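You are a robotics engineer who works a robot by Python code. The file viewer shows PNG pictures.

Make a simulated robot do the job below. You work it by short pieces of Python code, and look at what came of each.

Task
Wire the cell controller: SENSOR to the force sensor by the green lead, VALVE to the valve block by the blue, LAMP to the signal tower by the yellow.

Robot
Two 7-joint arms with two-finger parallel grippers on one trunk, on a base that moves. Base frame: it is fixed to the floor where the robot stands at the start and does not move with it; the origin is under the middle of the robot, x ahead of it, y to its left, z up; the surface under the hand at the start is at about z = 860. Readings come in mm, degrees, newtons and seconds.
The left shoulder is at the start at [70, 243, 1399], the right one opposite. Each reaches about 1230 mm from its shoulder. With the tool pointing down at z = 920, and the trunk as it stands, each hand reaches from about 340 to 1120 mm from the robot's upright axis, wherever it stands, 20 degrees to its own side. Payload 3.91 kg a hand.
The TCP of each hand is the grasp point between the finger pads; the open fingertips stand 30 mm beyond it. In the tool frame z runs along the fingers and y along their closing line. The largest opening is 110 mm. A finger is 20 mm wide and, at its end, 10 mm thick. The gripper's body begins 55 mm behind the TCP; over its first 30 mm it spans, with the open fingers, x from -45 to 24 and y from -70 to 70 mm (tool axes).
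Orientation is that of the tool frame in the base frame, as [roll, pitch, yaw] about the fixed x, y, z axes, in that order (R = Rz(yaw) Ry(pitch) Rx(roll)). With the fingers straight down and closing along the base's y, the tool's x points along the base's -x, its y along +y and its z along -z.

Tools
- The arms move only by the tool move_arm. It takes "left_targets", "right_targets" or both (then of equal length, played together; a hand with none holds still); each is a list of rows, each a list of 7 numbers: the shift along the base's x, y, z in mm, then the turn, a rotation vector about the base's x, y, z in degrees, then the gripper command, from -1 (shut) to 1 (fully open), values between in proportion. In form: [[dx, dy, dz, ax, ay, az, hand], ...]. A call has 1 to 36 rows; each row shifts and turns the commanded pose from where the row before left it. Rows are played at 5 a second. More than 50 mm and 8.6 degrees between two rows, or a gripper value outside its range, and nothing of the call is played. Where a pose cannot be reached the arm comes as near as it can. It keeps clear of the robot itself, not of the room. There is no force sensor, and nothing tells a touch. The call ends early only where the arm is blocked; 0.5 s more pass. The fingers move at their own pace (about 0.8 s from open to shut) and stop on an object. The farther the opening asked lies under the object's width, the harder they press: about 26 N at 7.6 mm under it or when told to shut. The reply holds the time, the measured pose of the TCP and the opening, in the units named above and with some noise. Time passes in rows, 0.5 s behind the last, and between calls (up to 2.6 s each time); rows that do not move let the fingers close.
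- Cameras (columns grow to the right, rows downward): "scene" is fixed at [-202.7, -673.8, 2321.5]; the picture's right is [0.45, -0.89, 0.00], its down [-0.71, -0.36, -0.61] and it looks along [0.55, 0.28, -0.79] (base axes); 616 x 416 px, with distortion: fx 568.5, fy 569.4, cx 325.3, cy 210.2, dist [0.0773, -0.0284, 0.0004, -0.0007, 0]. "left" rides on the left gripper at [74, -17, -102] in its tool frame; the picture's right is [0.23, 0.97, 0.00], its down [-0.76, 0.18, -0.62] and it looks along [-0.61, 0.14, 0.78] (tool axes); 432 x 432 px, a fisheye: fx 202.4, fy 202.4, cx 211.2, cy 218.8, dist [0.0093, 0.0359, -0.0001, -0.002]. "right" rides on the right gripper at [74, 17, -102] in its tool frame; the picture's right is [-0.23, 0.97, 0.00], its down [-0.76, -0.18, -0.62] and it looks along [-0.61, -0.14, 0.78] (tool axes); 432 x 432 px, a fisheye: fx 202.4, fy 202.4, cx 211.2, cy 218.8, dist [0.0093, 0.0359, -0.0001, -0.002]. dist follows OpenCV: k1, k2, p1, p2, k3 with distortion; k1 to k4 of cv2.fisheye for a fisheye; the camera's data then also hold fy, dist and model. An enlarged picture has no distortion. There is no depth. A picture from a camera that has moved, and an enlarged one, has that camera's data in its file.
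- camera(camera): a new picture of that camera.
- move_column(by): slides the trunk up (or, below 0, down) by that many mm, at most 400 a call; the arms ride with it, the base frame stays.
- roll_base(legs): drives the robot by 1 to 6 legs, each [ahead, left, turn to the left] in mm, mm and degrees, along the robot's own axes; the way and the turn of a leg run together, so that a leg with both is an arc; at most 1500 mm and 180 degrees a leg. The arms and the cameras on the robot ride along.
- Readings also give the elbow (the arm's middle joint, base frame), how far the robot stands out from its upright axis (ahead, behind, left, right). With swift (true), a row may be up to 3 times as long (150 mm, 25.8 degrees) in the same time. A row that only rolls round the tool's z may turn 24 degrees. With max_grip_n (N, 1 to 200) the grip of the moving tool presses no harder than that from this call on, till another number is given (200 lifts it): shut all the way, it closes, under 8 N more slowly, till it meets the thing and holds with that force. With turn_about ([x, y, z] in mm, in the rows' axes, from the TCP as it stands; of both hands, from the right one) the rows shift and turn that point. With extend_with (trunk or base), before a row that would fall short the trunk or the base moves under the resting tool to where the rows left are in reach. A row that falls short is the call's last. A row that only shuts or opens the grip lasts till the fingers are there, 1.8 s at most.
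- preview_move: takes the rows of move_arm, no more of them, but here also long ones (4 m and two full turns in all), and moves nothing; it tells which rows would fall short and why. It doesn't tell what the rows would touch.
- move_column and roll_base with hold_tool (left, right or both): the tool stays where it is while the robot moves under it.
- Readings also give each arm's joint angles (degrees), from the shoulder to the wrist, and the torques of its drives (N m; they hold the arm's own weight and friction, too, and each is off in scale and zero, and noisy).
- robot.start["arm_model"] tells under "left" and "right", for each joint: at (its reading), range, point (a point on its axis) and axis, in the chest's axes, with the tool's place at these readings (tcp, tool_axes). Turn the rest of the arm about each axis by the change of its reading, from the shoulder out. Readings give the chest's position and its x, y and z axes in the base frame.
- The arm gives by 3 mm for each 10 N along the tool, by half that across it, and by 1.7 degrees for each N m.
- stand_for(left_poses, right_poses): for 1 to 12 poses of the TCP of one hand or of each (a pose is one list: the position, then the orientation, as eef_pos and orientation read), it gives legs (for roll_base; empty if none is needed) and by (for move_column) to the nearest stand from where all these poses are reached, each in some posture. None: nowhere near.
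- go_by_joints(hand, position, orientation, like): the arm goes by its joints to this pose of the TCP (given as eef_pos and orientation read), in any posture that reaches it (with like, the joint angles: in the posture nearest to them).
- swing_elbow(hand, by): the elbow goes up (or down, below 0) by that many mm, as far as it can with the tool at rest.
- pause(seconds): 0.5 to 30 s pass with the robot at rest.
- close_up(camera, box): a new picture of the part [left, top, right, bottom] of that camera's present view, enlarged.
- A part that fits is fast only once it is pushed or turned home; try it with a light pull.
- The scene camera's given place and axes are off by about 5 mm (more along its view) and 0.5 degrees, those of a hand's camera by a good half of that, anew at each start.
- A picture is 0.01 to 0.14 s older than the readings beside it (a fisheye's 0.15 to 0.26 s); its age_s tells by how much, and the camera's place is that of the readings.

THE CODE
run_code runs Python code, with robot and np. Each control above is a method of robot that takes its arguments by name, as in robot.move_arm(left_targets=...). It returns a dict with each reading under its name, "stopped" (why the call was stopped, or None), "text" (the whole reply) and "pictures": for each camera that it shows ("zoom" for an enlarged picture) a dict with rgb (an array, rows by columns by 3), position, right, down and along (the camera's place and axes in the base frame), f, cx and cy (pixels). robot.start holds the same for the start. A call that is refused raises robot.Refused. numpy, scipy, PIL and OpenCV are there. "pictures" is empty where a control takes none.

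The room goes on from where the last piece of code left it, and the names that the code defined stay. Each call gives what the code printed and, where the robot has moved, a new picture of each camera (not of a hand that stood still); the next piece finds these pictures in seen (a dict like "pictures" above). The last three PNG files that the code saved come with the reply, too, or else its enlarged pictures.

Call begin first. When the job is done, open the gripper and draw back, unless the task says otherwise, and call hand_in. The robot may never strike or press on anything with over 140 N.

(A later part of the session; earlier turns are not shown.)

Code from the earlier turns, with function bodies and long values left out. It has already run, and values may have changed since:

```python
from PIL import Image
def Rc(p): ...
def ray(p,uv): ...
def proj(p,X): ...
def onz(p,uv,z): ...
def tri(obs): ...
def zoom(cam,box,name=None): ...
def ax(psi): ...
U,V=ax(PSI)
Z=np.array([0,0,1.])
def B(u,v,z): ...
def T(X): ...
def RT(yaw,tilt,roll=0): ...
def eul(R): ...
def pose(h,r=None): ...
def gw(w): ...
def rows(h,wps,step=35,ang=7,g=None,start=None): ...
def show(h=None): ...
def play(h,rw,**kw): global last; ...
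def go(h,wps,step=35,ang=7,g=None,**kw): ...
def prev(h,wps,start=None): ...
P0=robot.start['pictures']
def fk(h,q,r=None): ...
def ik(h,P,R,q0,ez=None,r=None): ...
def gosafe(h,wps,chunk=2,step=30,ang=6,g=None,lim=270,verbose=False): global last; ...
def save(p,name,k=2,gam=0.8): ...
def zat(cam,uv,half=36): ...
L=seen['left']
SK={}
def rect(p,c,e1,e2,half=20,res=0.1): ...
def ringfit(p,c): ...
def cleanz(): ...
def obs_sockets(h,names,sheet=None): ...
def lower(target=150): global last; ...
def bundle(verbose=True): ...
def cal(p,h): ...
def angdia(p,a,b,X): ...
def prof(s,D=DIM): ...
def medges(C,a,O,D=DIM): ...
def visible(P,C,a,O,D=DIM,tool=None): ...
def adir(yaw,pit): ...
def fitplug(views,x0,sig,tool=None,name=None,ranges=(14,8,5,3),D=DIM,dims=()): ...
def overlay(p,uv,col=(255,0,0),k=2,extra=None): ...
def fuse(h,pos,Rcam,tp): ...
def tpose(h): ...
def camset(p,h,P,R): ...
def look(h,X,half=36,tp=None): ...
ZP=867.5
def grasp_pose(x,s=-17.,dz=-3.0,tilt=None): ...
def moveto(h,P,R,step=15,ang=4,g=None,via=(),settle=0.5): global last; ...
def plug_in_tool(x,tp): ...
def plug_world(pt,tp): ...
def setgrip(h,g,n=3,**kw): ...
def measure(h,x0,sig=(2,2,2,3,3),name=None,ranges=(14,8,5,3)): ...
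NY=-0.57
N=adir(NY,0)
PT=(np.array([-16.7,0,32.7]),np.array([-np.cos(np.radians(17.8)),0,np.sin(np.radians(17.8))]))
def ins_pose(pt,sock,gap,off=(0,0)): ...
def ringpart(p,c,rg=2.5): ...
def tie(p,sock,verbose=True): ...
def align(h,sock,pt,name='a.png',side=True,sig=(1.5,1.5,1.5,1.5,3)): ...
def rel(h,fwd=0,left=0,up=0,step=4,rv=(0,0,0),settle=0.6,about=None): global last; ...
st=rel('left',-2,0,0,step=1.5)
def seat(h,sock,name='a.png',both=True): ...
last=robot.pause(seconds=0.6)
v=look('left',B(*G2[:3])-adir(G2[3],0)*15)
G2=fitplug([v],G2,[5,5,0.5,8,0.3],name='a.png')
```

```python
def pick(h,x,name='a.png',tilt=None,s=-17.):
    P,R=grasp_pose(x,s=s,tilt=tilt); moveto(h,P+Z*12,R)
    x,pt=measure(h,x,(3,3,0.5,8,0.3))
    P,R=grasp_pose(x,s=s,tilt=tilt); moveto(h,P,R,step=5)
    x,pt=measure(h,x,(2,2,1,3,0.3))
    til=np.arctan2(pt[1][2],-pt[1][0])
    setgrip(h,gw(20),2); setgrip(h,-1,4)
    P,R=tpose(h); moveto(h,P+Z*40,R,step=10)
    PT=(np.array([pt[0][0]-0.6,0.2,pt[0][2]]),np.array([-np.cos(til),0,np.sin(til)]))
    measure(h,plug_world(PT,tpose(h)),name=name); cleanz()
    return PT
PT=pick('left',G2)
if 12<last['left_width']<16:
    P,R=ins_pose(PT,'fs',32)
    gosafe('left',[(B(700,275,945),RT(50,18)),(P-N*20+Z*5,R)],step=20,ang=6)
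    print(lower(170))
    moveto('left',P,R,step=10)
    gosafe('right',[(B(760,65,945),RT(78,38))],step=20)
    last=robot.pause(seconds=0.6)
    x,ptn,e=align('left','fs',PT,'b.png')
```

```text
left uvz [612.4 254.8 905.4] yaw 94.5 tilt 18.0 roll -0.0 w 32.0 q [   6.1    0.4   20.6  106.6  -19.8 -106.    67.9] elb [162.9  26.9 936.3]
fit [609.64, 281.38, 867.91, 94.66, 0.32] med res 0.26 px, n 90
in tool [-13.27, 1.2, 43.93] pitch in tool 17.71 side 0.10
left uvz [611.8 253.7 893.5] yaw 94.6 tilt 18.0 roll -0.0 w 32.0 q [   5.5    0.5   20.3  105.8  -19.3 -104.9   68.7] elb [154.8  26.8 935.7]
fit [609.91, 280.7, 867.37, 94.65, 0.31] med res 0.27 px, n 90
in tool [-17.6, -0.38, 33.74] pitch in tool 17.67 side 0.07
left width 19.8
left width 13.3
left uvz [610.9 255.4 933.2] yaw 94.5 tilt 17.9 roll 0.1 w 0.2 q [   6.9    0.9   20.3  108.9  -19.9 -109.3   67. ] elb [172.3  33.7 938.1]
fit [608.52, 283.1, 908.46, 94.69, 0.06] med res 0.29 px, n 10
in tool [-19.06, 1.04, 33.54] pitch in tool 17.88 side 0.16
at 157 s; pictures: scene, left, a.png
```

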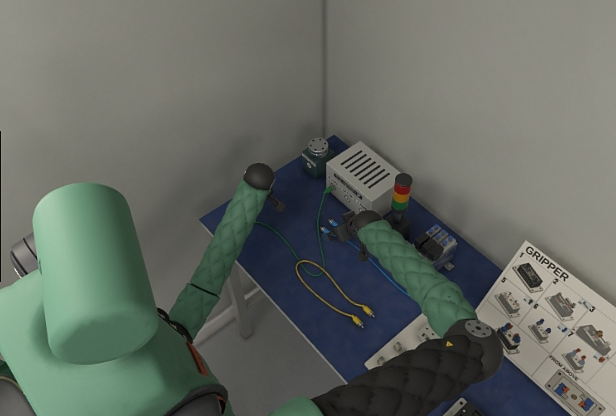

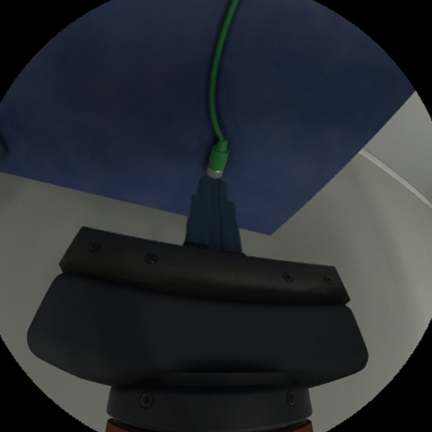

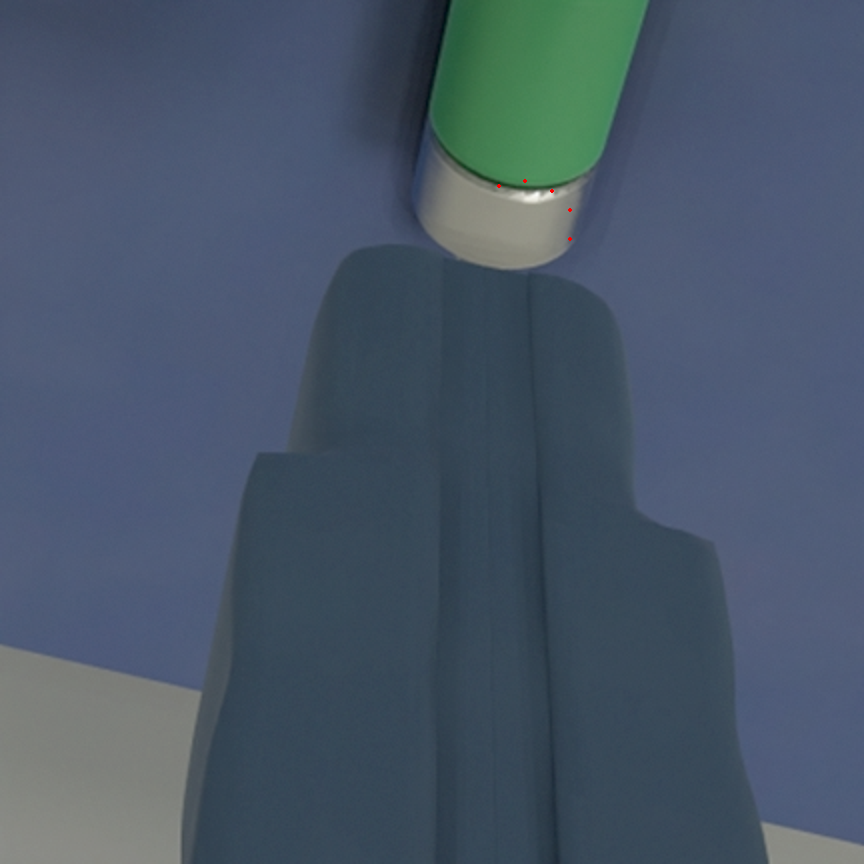

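```python
setgrip('left',gw(32),3)
def depth(pt): return pt[0][2]-pt[0][0]*pt[1][2]/pt[1][0]
def pick(h,x,name='a.png',tilt=12,s=-17.5):
    dz=-7.5+10*np.sin(np.radians(tilt))+0.1
    P,R=grasp_pose(x,s,dz,tilt); moveto(h,P+Z*14,R)
    x,pt=measure(h,x,(3,3,0.5,8,0.3))
    P,R=grasp_pose(x,s,dz,tilt); moveto(h,P,R,step=5)
    x,pt=measure(h,x,(2,2,1,3,0.3))
    want=30+dz/np.cos(np.radians(tilt)); print('axis depth %.2f want %.2f'%(depth(pt),want),last[h+'_joint torques'])
    if depth(pt)>want+0.5:
        rel(h,0,0,-min(2,depth(pt)-want)); x,pt=measure(h,x,(2,2,1,3,0.3)); print('axis depth %.2f'%depth(pt),last[h+'_joint torques'])
    til=np.arctan2(pt[1][2],-pt[1][0])
    setgrip(h,gw(20),2); setgrip(h,-1,4)
    P,R=tpose(h); moveto(h,P+Z*40,R,step=8)
    PT=(np.array([pt[0][0]-0.6,0.2,pt[0][2]]),np.array([-np.cos(til),0,np.sin(til)]))
    measure(h,plug_world(PT,tpose(h)),name=name); cleanz()
    return PT
v=look('left',B(*G2[:3])-adir(G2[3],0)*15)
G2=fitplug([v],G2-[3,0,0,0,0],[5,5,0.5,8,0.3],name='a.png',ranges=(25,14,8,5,3)); cleanz()
```

```text
left width 32.2
fit [604.55, 280.39, 868.08, 96.93, 0.34] med res 0.28 px, n 92
at 159 s; pictures: scene, left, a.png
```

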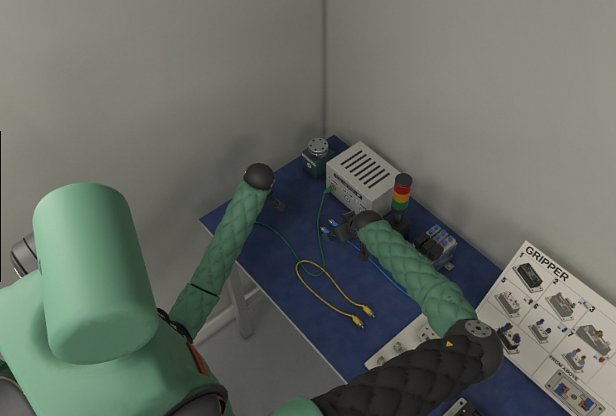

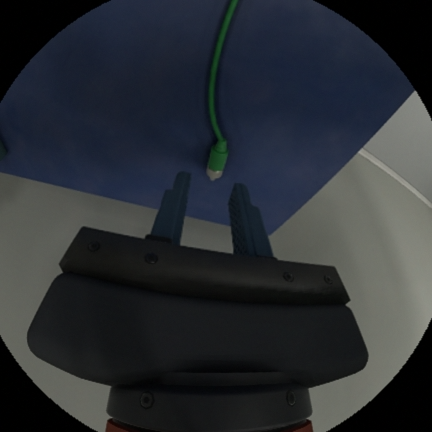

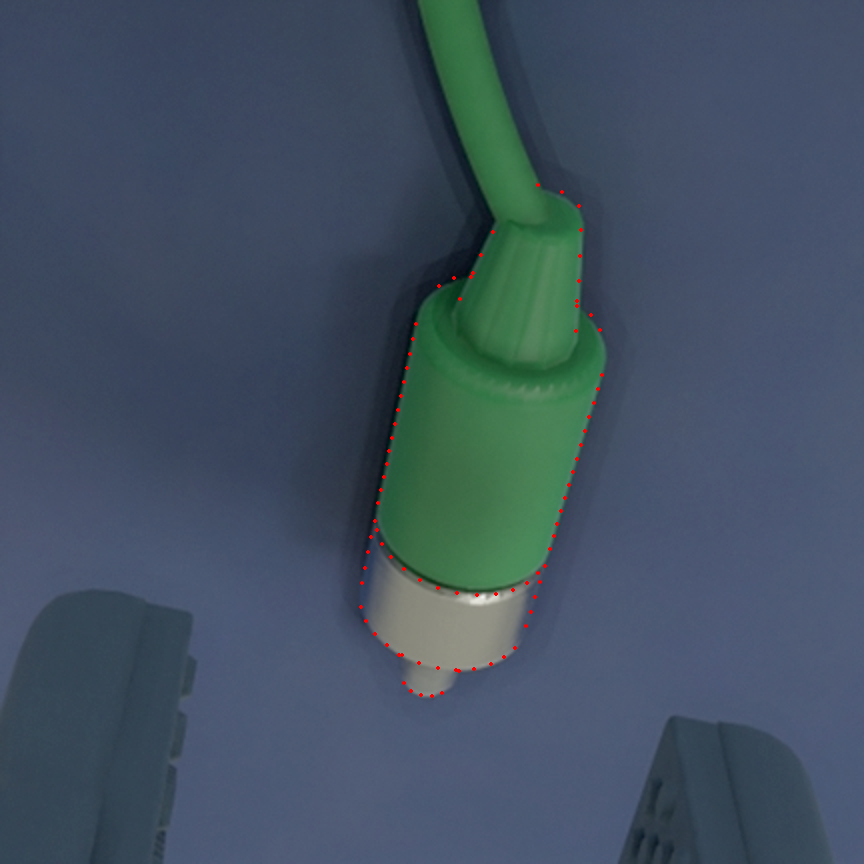

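```python
G2[2]=ZP
PT=pick('left',G2)
print(PT)
# heights of the devices, from the front faces in the first survey picture
pL=cal(L,'left')
im,g=rect(pL,B(871,100,940),-V,-Z,110,0.25); Image.fromarray(im).save('b.png')
```

```text
left uvz [608.  257.9 905.2] yaw 97.1 tilt 11.9 roll -0.2 w 32.2 q [   7.3   -1.    24.3  106.7  -16.  -108.1   67.7] elb [172.2  16.1 936.6]
fit [604.88, 280.25, 868.18, 97.01, 0.38] med res 0.25 px, n 92
in tool [-14.91, 1.41, 41.88] pitch in tool 11.54 side -0.01
left uvz [605.6 256.3 891.7] yaw 97.0 tilt 11.9 roll -0.2 w 32.2 q [   6.4   -0.9   24.   105.9  -15.4 -106.7   68.5] elb [168.3  20.4 935.3]
fit [604.91, 279.98, 868.12, 97.02, 0.36] med res 0.27 px, n 90
in tool [-18.47, -1.76, 28.16] pitch in tool 11.61 side 0.08
axis depth 24.36 want 24.56 [18.81, 4.63, -2.85, 16.71, 0.42, 0.07, -0.46]
left width 19.9
left width 13.7
left uvz [605.3 254.8 929.9] yaw 97.5 tilt 11.9 roll -0.0 w 13.7 q [   7.8   -0.7   24.   109.   -16.3 -111.2   67.5] elb [178.8  19.9 937.2]
fit [602.0, 280.06, 906.28, 97.29, 0.9] med res 0.32 px, n 33
in tool [-19.75, 0.14, 29.16] pitch in tool 10.99 side -0.16
(array([-19.1,   0.2,  28.2]), array([-1. ,  0. ,  0.2]))
at 165 s; pictures: scene, left, a.png, b.png
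```

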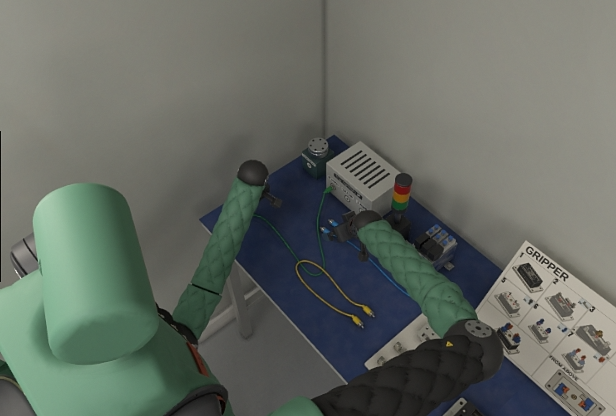

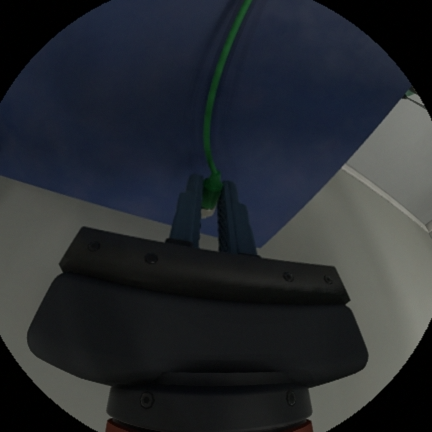

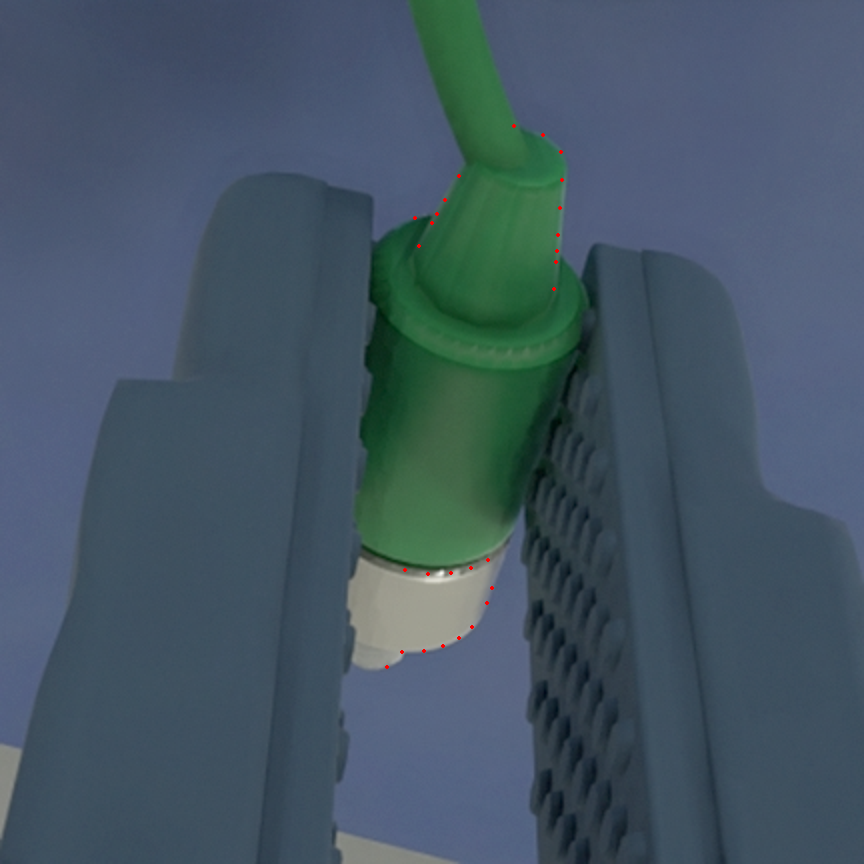

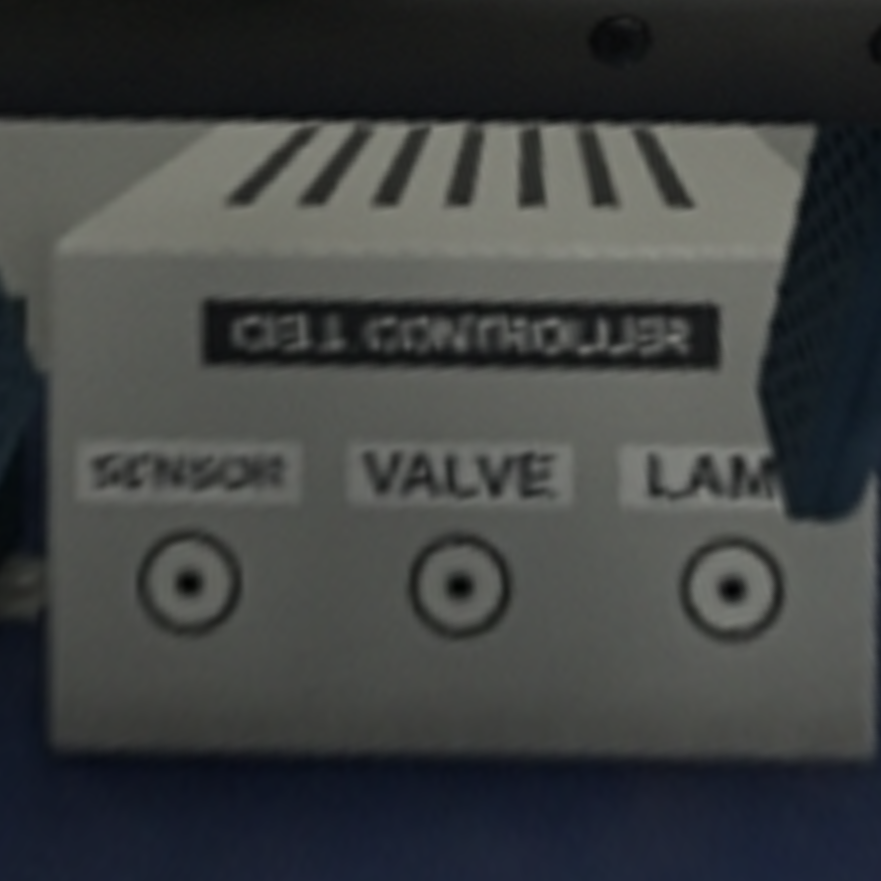

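```python
PT=(np.array([-19.5,0.2,28.8]),PT[1])
P,R=ins_pose(PT,'fs',32)
ok=gosafe('left',[(B(700,275,935),RT(50,14)),(P-N*20+Z*5,R)],step=20,ang=6)
if ok:
    print(lower(170))
    moveto('left',P,R,step=10)
    gosafe('right',[(B(760,65,948),RT(78,38))],step=20)
    last=robot.pause(seconds=0.6)
    x,ptn,e=align('left','fs',PT,'b.png')
```

```text
left uvz [797.1 290.2 935. ] yaw -0.9 tilt 12.0 roll -0.2 w 13.7 q [ 18.3  23.4   4.9  87.3  22.9 -95.1  -6.1] elb [ 262.4  228.  1012.8]
[290.5 133.5 989.6]
left uvz [816.3 288.1 930.4] yaw -0.4 tilt 11.4 roll 0.1 w 13.7 q [ 22.7  12.1  16.5  83.8   8.2 -97.4 -17.6] elb [309.5 132.  997.8]
right uvz [760.6  65.4 947.4] yaw 78.3 tilt 38.2 roll 0.1 w 109.7 q [  70.5    6.  -104.    76.9   76.1  -32.4   -4.3] elb [ 577.7 -498.8 1276.9]
tie shift [0.06, -0.45, 0.02] 53 0.03
tie shift [0.36, -0.02, 0.65] 120 0.14
fit [842.18, 287.98, 905.35, -0.58, 0.23] med res 0.48 px, n 73
tip: gap 21.97 left 0.13 up 0.61 | yaw -0.01 pitch 0.23 | in tool [-19.72, 0.25, 29.23] 11.3
at 178 s; pictures: scene, right, left, b.png
```

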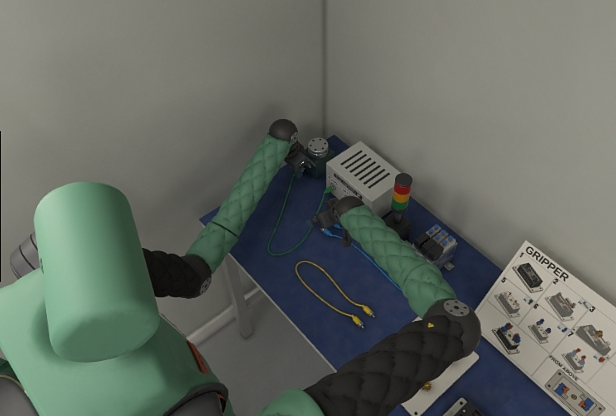

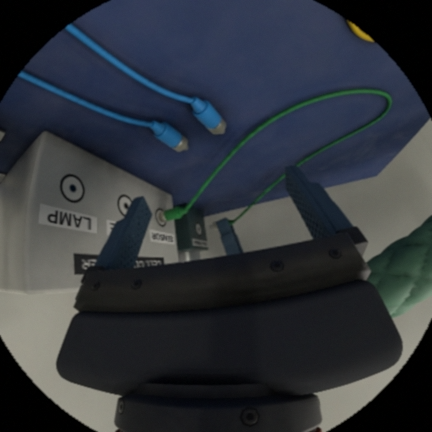

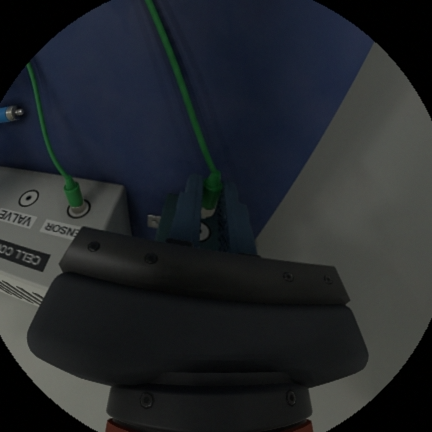

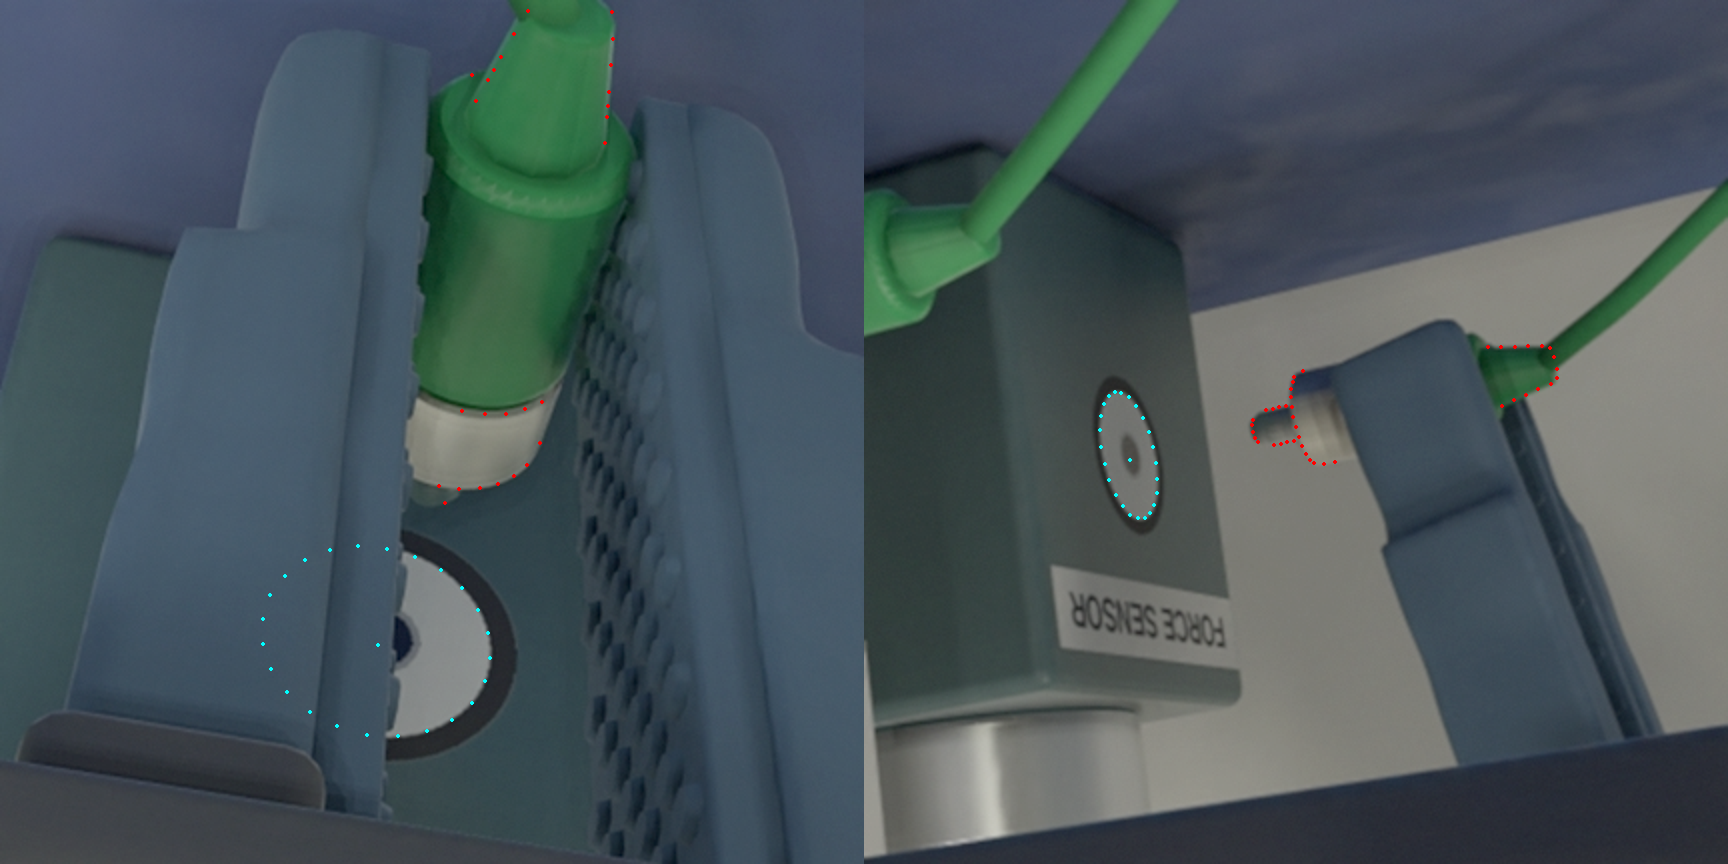

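```python
def tq(h): return last[h+'_joint torques'][5]
def approach(h,sock,PT,e,name='a.png'):
    for gap in (8,2.0):
        rel(h,e[0]-gap,-e[1]*0.8,-e[2]*0.8)
        x,ptn,e=align(h,sock,PT,'tmp.jpg')
    for i in range(3):
        if np.hypot(e[1],e[2])<0.9: break
        rel(h,0,-e[1]*0.7,-e[2]*0.7); x,ptn,e=align(h,sock,PT,'tmp.jpg')
    print('tq free',last[h+'_joint torques'])
    rel(h,e[0]+4,-e[1]*0.5,-e[2]*0.5,step=1.5)
    x,ptn,e=align(h,sock,PT,name); print('tq',last[h+'_joint torques'])
    return e
e=approach('left','fs',PT,e)
```

```text
tie shift [0.1, -0.16, 0.1] 45 0.02
tie shift [0.29, 0.02, 0.69] 120 0.15
fit [856.34, 288.05, 905.09, -0.6, 0.32] med res 0.37 px, n 72
tip: gap 7.82 left 0.34 up 0.38 | yaw -0.03 pitch 0.32 | in tool [-19.6, 0.26, 29.09] 11.1
tie shift [0.41, -0.39, 0.43] 40 0.02
tie shift [0.04, 0.13, 0.66] 104 0.13
fit [862.44, 287.91, 904.21, -0.54, 0.26] med res 0.56 px, n 70
tip: gap 1.71 left 0.27 up -0.52 | yaw 0.03 pitch 0.26 | in tool [-19.41, 0.22, 28.9] 11.2
tq free [33.11, 13.2, 0.24, 17.68, 0.22, 0.39, -0.4]
tie shift [0.5, 0.06, 0.57] 36 0.02
tie shift [0.27, 0.02, 0.64] 95 0.13
fit [866.86, 287.13, 904.8, -1.26, 0.09] med res 0.66 px, n 71
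tip: gap -2.71 left -0.58 up 0.04 | yaw -0.69 pitch 0.09 | in tool [-19.64, -0.09, 29.17] 11.2
tq [34.8, 12.27, 0.06, 16.46, 0.32, 1.53, -0.19]
at 183 s; pictures: scene, left, a.png
```

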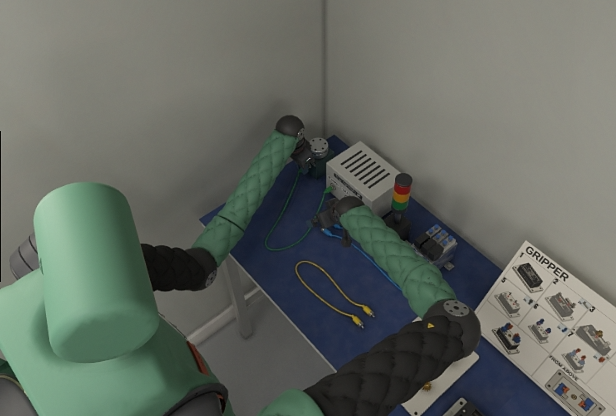

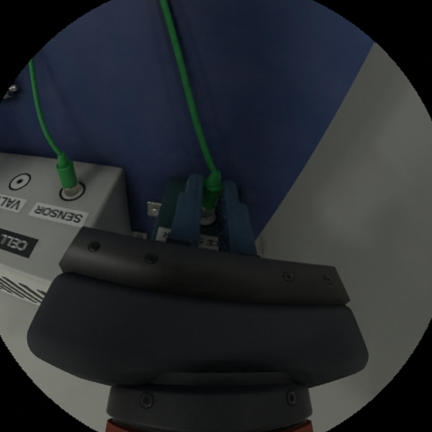

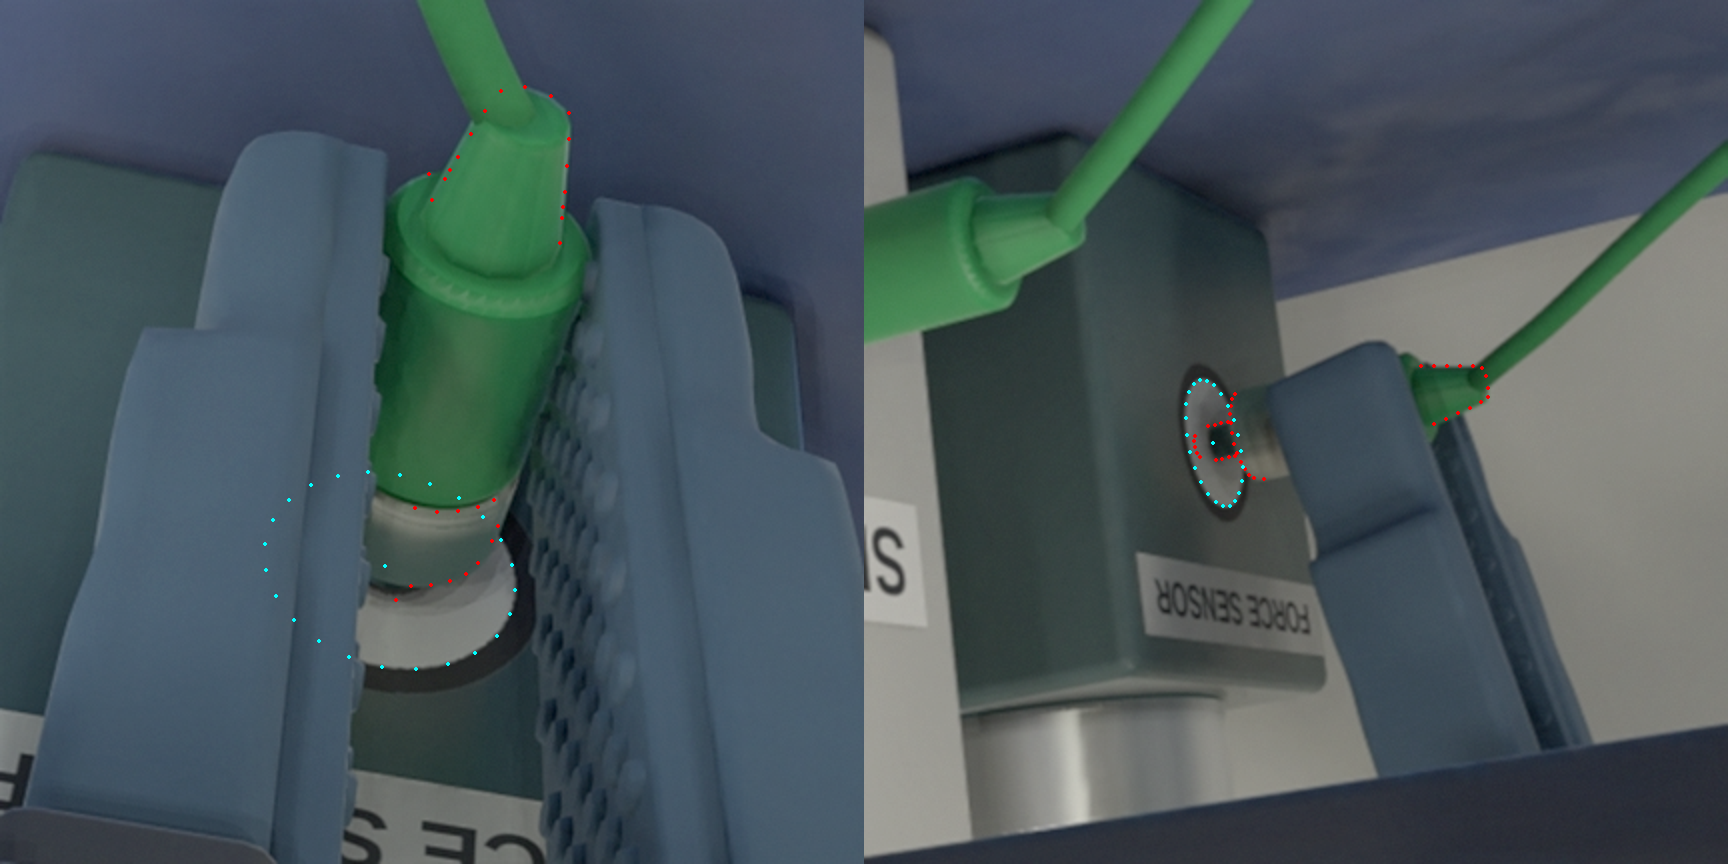

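```python
def push_home(h,sock,PT,t0,name='a.png',sgn=1):
    for i in range(6):
        st=rel(h,3 if i<2 else 2,0,0,step=1.5)
        x,ptn,e=align(h,sock,PT,'tmp.jpg'); d=sgn*(tq(h)-t0); print('   push',round(d,2),st)
        if st or d>4.3: break
    if st or e[0]>-7.8:
        align(h,sock,PT,name); return False
    back=(d+0.9)/0.7
    rel(h,-back,0,0,step=1.5); x,ptn,e2=align(h,sock,PT,'tmp.jpg'); print('   pull',round(sgn*(tq(h)-t0),2))
    rel(h,back-0.5,0,0,step=1.5); x,ptn,e3=align(h,sock,PT,name); d=sgn*(tq(h)-t0); print('   push',round(d,2))
    rel(h,-max(0,(d-0.6)/0.7),0,0,step=1.5); print('   rest',round(sgn*(tq(h)-t0),2))
    return e2[0]<-7.6 and e3[0]<-7.8
ok=push_home('left','fs',PT,0.35); print(ok)
if ok:
    setgrip('left',gw(32),3); rel('left',-15,0,30,step=8); seat('left','fs','b.png')
```

```text
tie shift [0.55, 0.66, 0.7] 36 0.02
tie shift [0.25, 0.03, 0.65] 92 0.13
fit [868.19, 287.33, 905.02, -0.97, 0.14] med res 0.60 px, n 70
tip: gap -4.04 left -0.32 up 0.28 | yaw -0.40 pitch 0.14 | in tool [-19.92, 0.22, 29.55] 11.0
   push 2.21 None
tie shift [0.58, 0.85, 0.75] 30 0.02
tie shift [0.26, -0.0, 0.51] 85 0.15
fit [871.46, 288.51, 905.33, 1.59, 0.52] med res 1.08 px, n 67
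tip: gap -7.29 left 1.30 up 0.65 | yaw 2.16 pitch 0.52 | in tool [-19.61, 1.37, 29.2] 10.6
   push 1.9 None
tie shift [0.61, 0.72, 0.75] 29 0.02
tie shift [0.28, -0.01, 0.5] 85 0.15
fit [873.0, 287.54, 904.77, -0.49, -0.43] med res 0.47 px, n 63
tip: gap -8.85 left 0.02 up -0.06 | yaw 0.08 pitch -0.43 | in tool [-19.22, 0.2, 28.81] 11.5
   push 2.4 None
tie shift [0.55, 0.23, 0.62] 29 0.02
tie shift [0.29, -0.13, 0.01] 84 0.13
fit [872.87, 287.48, 904.95, -0.7, -0.2] med res 0.52 px, n 62
tip: gap -8.71 left -0.08 up 0.15 | yaw -0.13 pitch -0.20 | in tool [-19.54, 0.25, 29.05] 11.0
   push 3.97 None
tie shift [0.59, 0.37, 0.67] 29 0.02
tie shift [-0.21, 0.02, -0.33] 84 0.13
fit [873.03, 287.55, 904.66, -0.68, -0.19] med res 0.47 px, n 63
tip: gap -8.88 left -0.00 up -0.14 | yaw -0.11 pitch -0.19 | in tool [-19.26, 0.2, 28.78] 10.7
   push 4.84 None
tie shift [0.6, 0.4, 0.71] 29 0.02
tie shift [0.99, -0.53, -0.41] 85 0.12
fit [872.82, 287.19, 904.66, -1.14, 1.38] med res 0.45 px, n 62
tip: gap -8.67 left -0.43 up 0.11 | yaw -0.57 pitch 1.38 | in tool [-19.59, -0.02, 29.19] 10.3
   pull -1.37
tie shift [0.75, 0.38, 0.85] 29 0.02
tie shift [-0.2, 0.02, -0.31] 85 0.1
fit [872.9, 287.41, 904.79, -0.8, 0.48] med res 0.66 px, n 63
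tip: gap -8.75 left -0.17 up 0.10 | yaw -0.23 pitch 0.48 | in tool [-19.67, 0.21, 29.23] 10.1
   push 3.67
   rest 1.61
True
left width 31.8
tie shift [0.73, 0.41, 0.73] 78 0.05
tie shift [-0.01, 0.03, 0.1] 80 0.13
fit [872.88, 287.37, 904.92, -0.72, 0.85] med res 0.48 px, n 169
collar gap 0.27
at 197 s; pictures: scene, left, a.png, b.png
```

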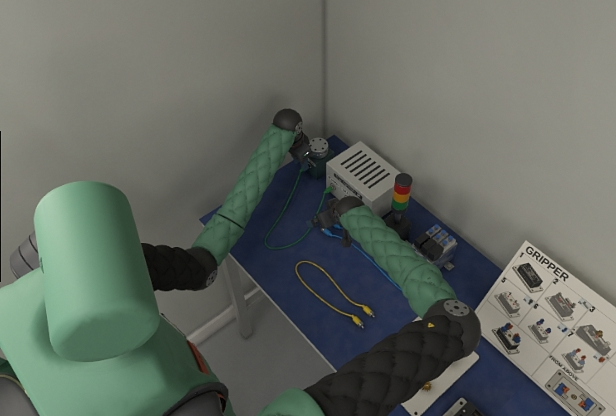

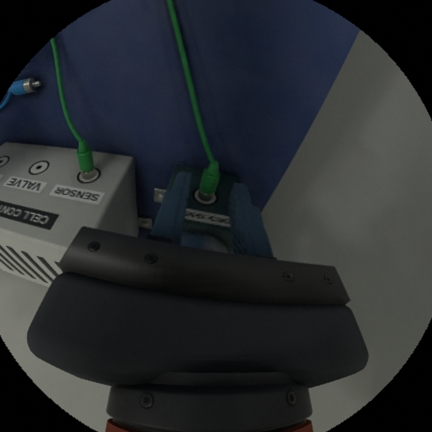

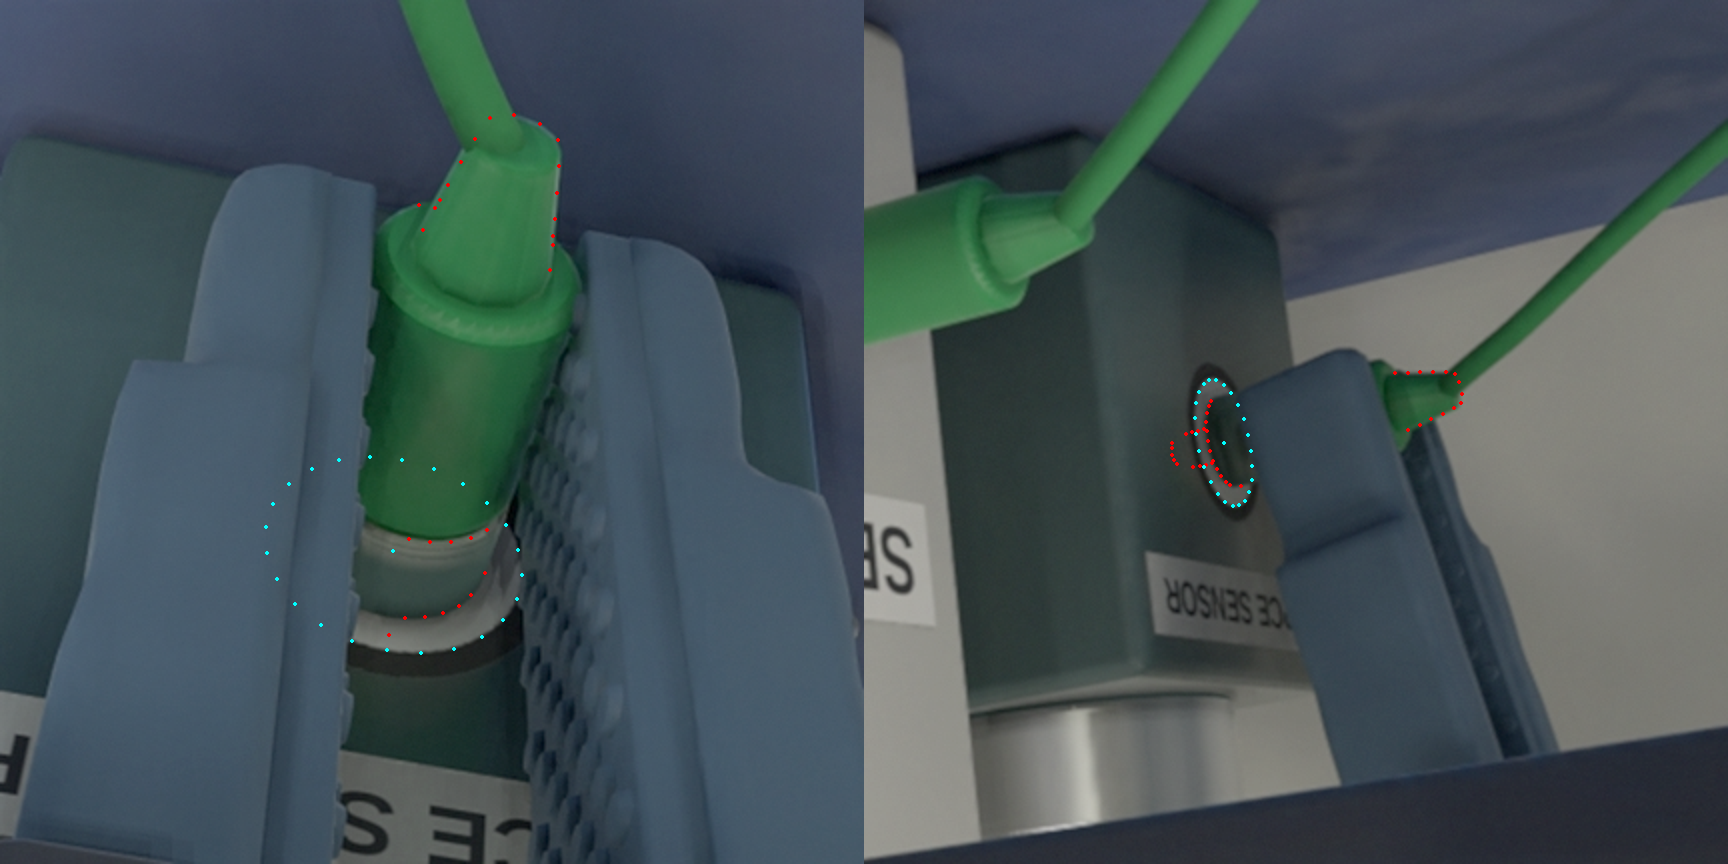

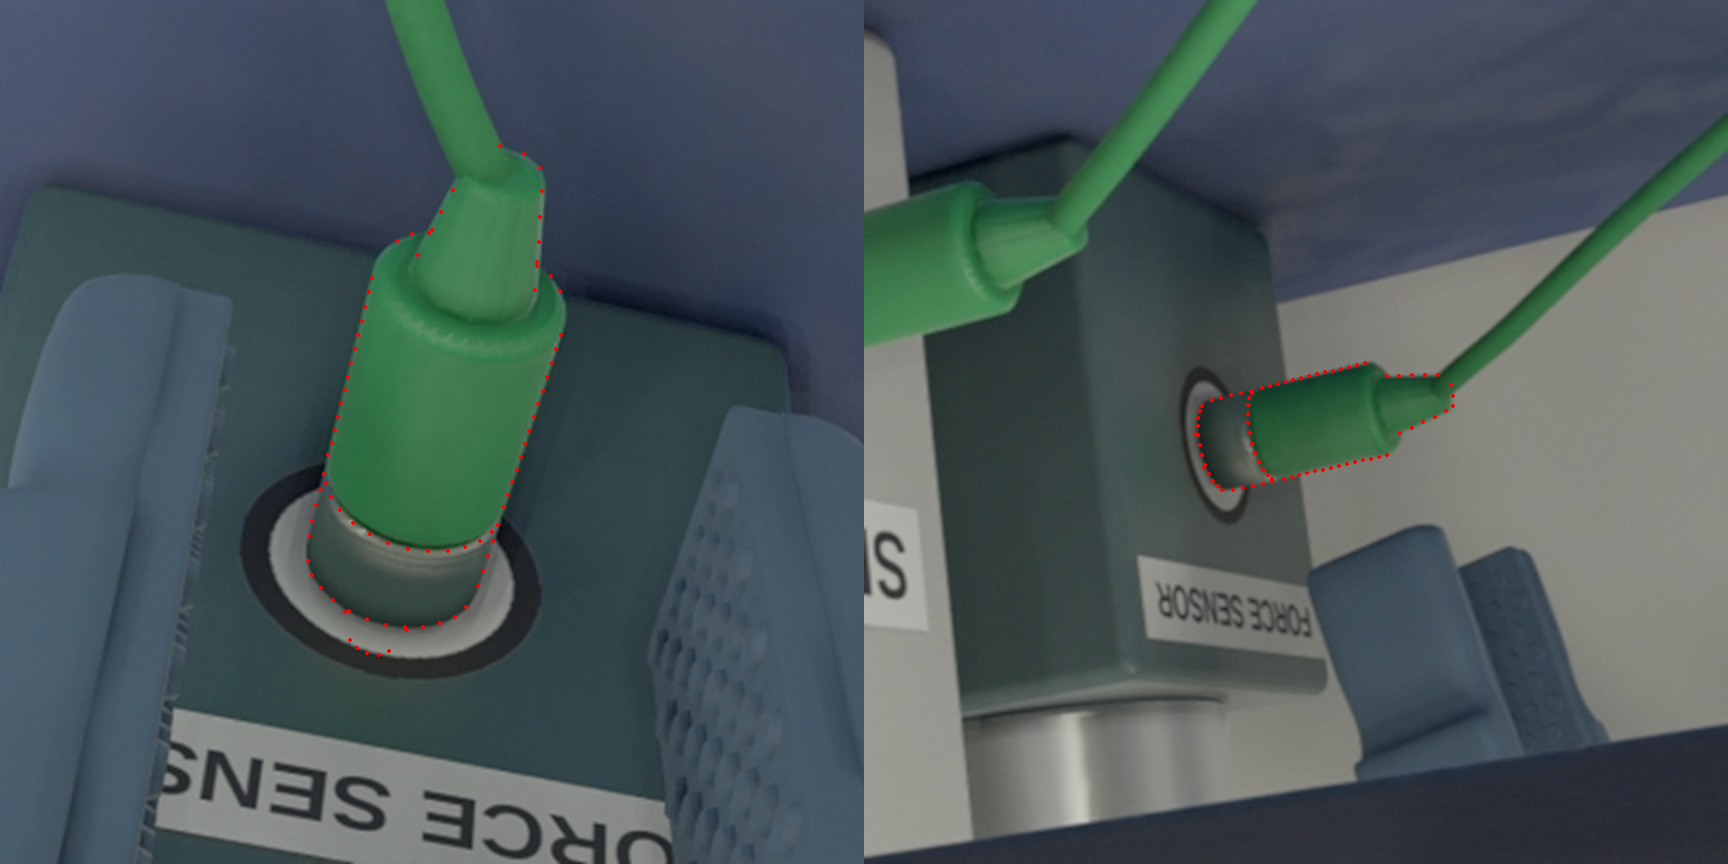

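```python
pt_=camset(seen['left'],'left',np.zeros(3),np.eye(3)); o=pt_['position']
for uv in [(82,227),(333,265),(60,266),(350,300),(28,335),(368,352),(50,275),(108,420),(312,420)]:
    d=ray(pt_,uv); print(uv,o+d*(24-o[0])/d[0])
gosafe('left',[(B(790,270,1000),RT(10,15))],step=25)
last=robot.pause(seconds=0.5)
P,R=tpose('left'); 
gosafe('right',[(B(720,-150,1010),RT(70,38))],step=25)
last=robot.pause(seconds=0.5)
gosafe('left',[(B(745,130,1010),RT(55,15)),(B(750,60,990),RT(97,15))],step=25,ang=7)
last=robot.pause(seconds=0.5)
v=look('left',B(770,70,868),40)
B1=fitplug([v],[789.5,86.4,ZP,98,0],[5,5,0.5,8,0.3],name='a.png',ranges=(20,14,8,5,3))
B2=fitplug([v],[751,82,ZP,97,0],[5,5,0.5,8,0.3],name='b.png',ranges=(20,14,8,5,3)); cleanz()
```

```text
(82, 227) [ 24.  -54.4 -55.8]
(333, 265) [ 24.   53.4 -54.9]
(60, 266) [ 24.  -53.6 -74.5]
(350, 300) [ 24.   53.9 -74. ]
(28, 335) [ 24.  -52.6 -97.6]
(368, 352) [ 24.   52.2 -96.5]
(50, 275) [ 24.  -55.2 -78.5]
(108, 420) [  24.   -27.2 -111. ]
(312, 420) [  24.    21.6 -112.2]
left uvz [ 789.   269.9 1001.9] yaw 10.1 tilt 15.1 roll 0.4 w 31.8 q [  21.4    9.1   18.3   95.4    3.8 -102.9   -8.4] elb [299.4 107.3 986.2]
right uvz [ 720.2 -147.8 1009.3] yaw 70.2 tilt 37.9 roll -0.2 w 109.7 q [  74.5   29.4 -104.4  102.8   62.   -34.7   12.9] elb [ 534.2 -709.5 1329.7]
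left uvz [751.   59.5 988.9] yaw 96.8 tilt 15.2 roll -0.2 w 31.8 q [  20.7   -9.8    9.8   98.7  -30.5 -114.1   77.8] elb [292.  -77.7 981.6]
fit [789.86, 85.44, 868.22, 96.71, -0.05] med res 0.27 px, n 95
fit [751.24, 80.93, 868.3, 96.58, -0.04] med res 0.25 px, n 97
at 211 s; pictures: scene, right, left, a.png, b.png
```

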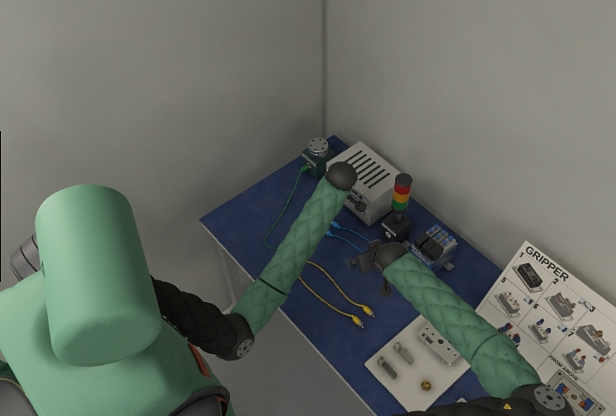

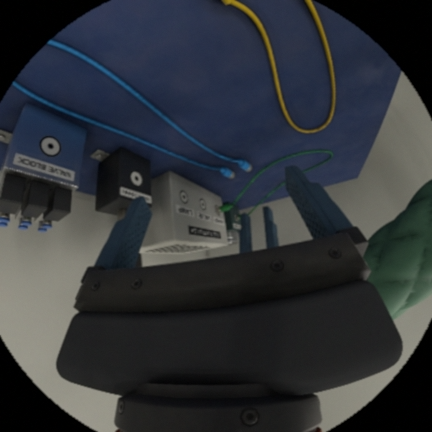

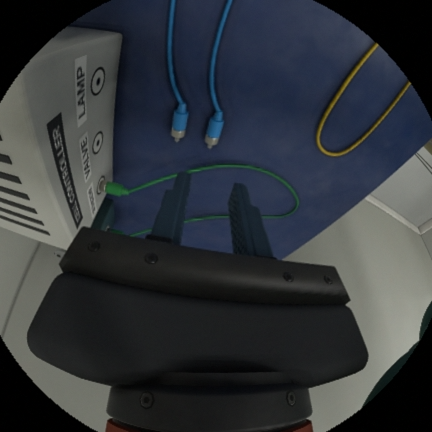

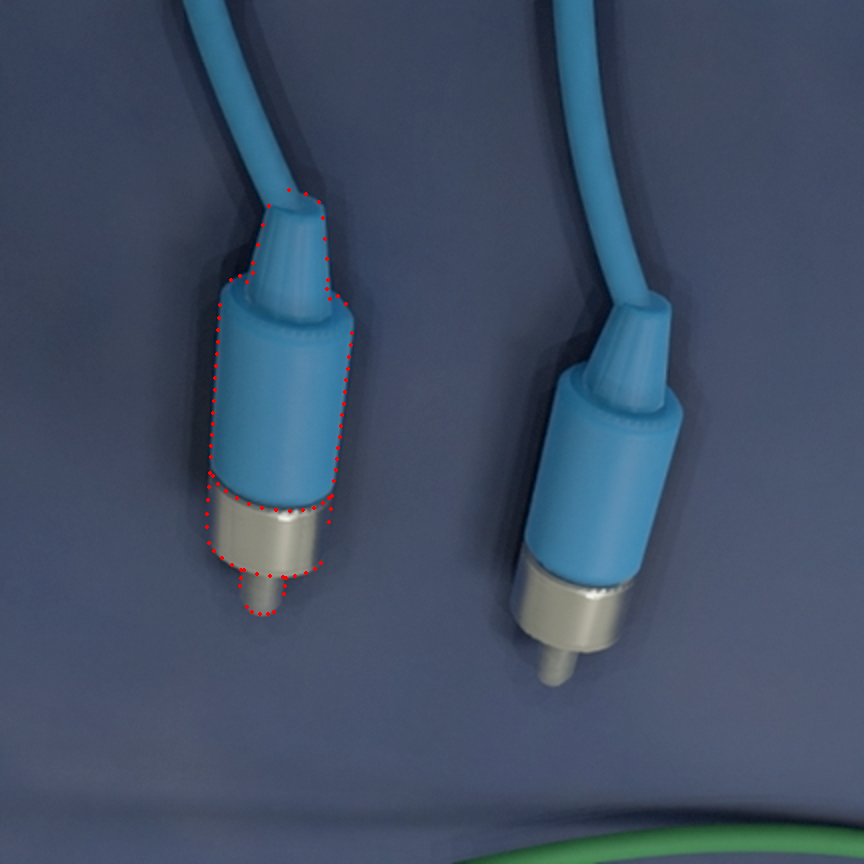

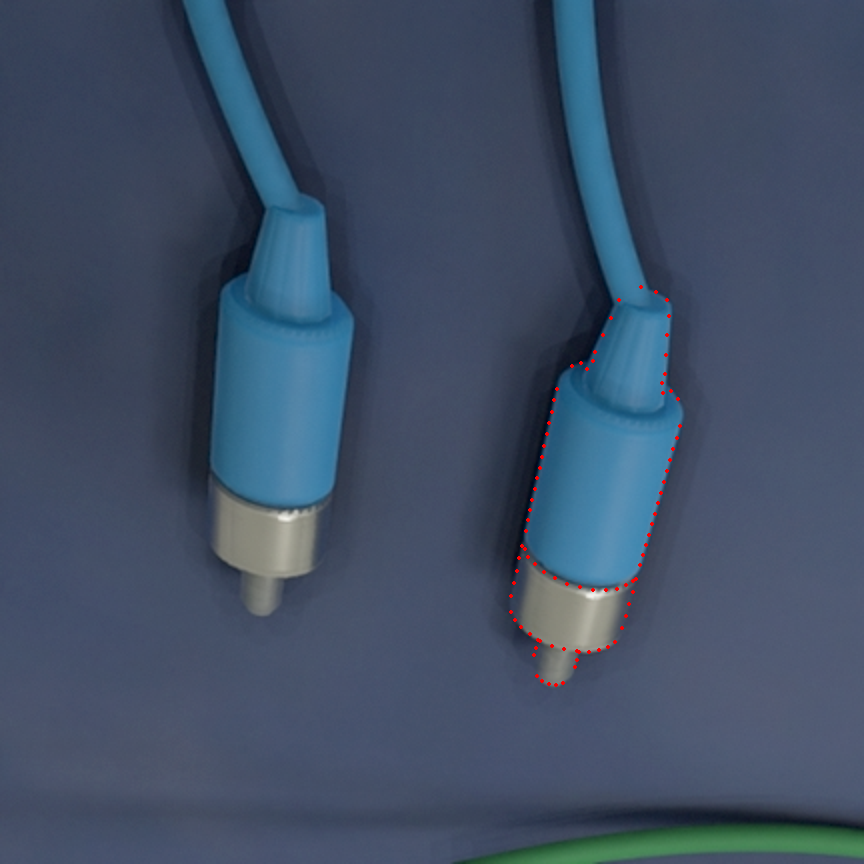

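```python
s=seen['scene']
for uv in [(468,322),(427,309),(480,357),(365,368),(412,414),(453,264)]: print(uv,T(onz(s,uv,860)))
print(T(tri([(P0['scene'],(437,338)),(P0['right'],(163,86))])[0]))
B1[2]=ZP
P,R=grasp_pose(B1,-18.5,-4.8,15)
gosafe('left',[(P+Z*60-U*10,R),(P+Z*35,R)],step=20)
PT=pick('left',B1,tilt=15,s=-18.5); print(PT)
```

```text
(468, 322) [ 845.3 -420.4  860. ]
(427, 309) [ 789.8 -317.6  860. ]
(480, 357) [ 789.  -507.1  860. ]
(365, 368) [ 536.1 -324.8  860. ]
(412, 414) [ 541.4 -488.7  860. ]
(453, 264) [ 961.2 -268.2  860. ]
[ 732.2 -406.8  896. ]
left uvz [792.4  59.5 924.7] yaw 96.9 tilt 14.9 roll 0.2 w 31.8 q [  22.7   -9.1   10.9   88.3  -28.7 -106.9   81.4] elb [309.4 -69.5 989.5]
left uvz [791.   60.1 905.1] yaw 97.0 tilt 15.3 roll -0.1 w 31.8 q [  22.    -9.2   11.1   86.7  -28.7 -104.6   82.3] elb [304.9 -65.6 989.4]
fit [790.1, 84.95, 867.82, 96.57, 0.19] med res 0.34 px, n 91
in tool [-14.64, -1.45, 42.71] pitch in tool 15.09 side -0.38
left uvz [793.3  57.4 891.1] yaw 96.4 tilt 14.7 roll -0.1 w 31.8 q [  22.    -9.2   11.4   85.3  -28.1 -103.2   82.3] elb [307.  -71.3 989.4]
fit [790.11, 84.62, 867.16, 96.49, 0.23] med res 0.29 px, n 89
in tool [-20.31, 0.99, 30.84] pitch in tool 14.44 side 0.10
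axis depth 25.61 want 25.02 [32.2, -4.25, -4.9, 16.81, -0.14, 0.27, -0.31]
fit [790.06, 84.46, 867.37, 96.53, 0.2] med res 0.26 px, n 89
in tool [-20.21, 1.03, 30.6] pitch in tool 14.47 side 0.08
axis depth 25.38 [30.71, -5.12, -6.14, 16.86, -0.04, 0.28, -0.06]
left width 19.5
left width 13.7
left uvz [794.9  57.4 930.7] yaw 96.4 tilt 14.9 roll 0.2 w 13.7 q [  23.1   -9.4   11.1   88.4  -29.  -107.    80.7] elb [315.2 -75.5 990.9]
fit [792.31, 85.41, 906.69, 94.77, 1.13] med res 0.72 px, n 35
in tool [-20.9, -0.63, 30.46] pitch in tool 13.72 side -1.59
(array([-20.8,   0.2,  30.6]), array([-1. ,  0. ,  0.2]))
at 222 s; pictures: scene, left, a.png
```

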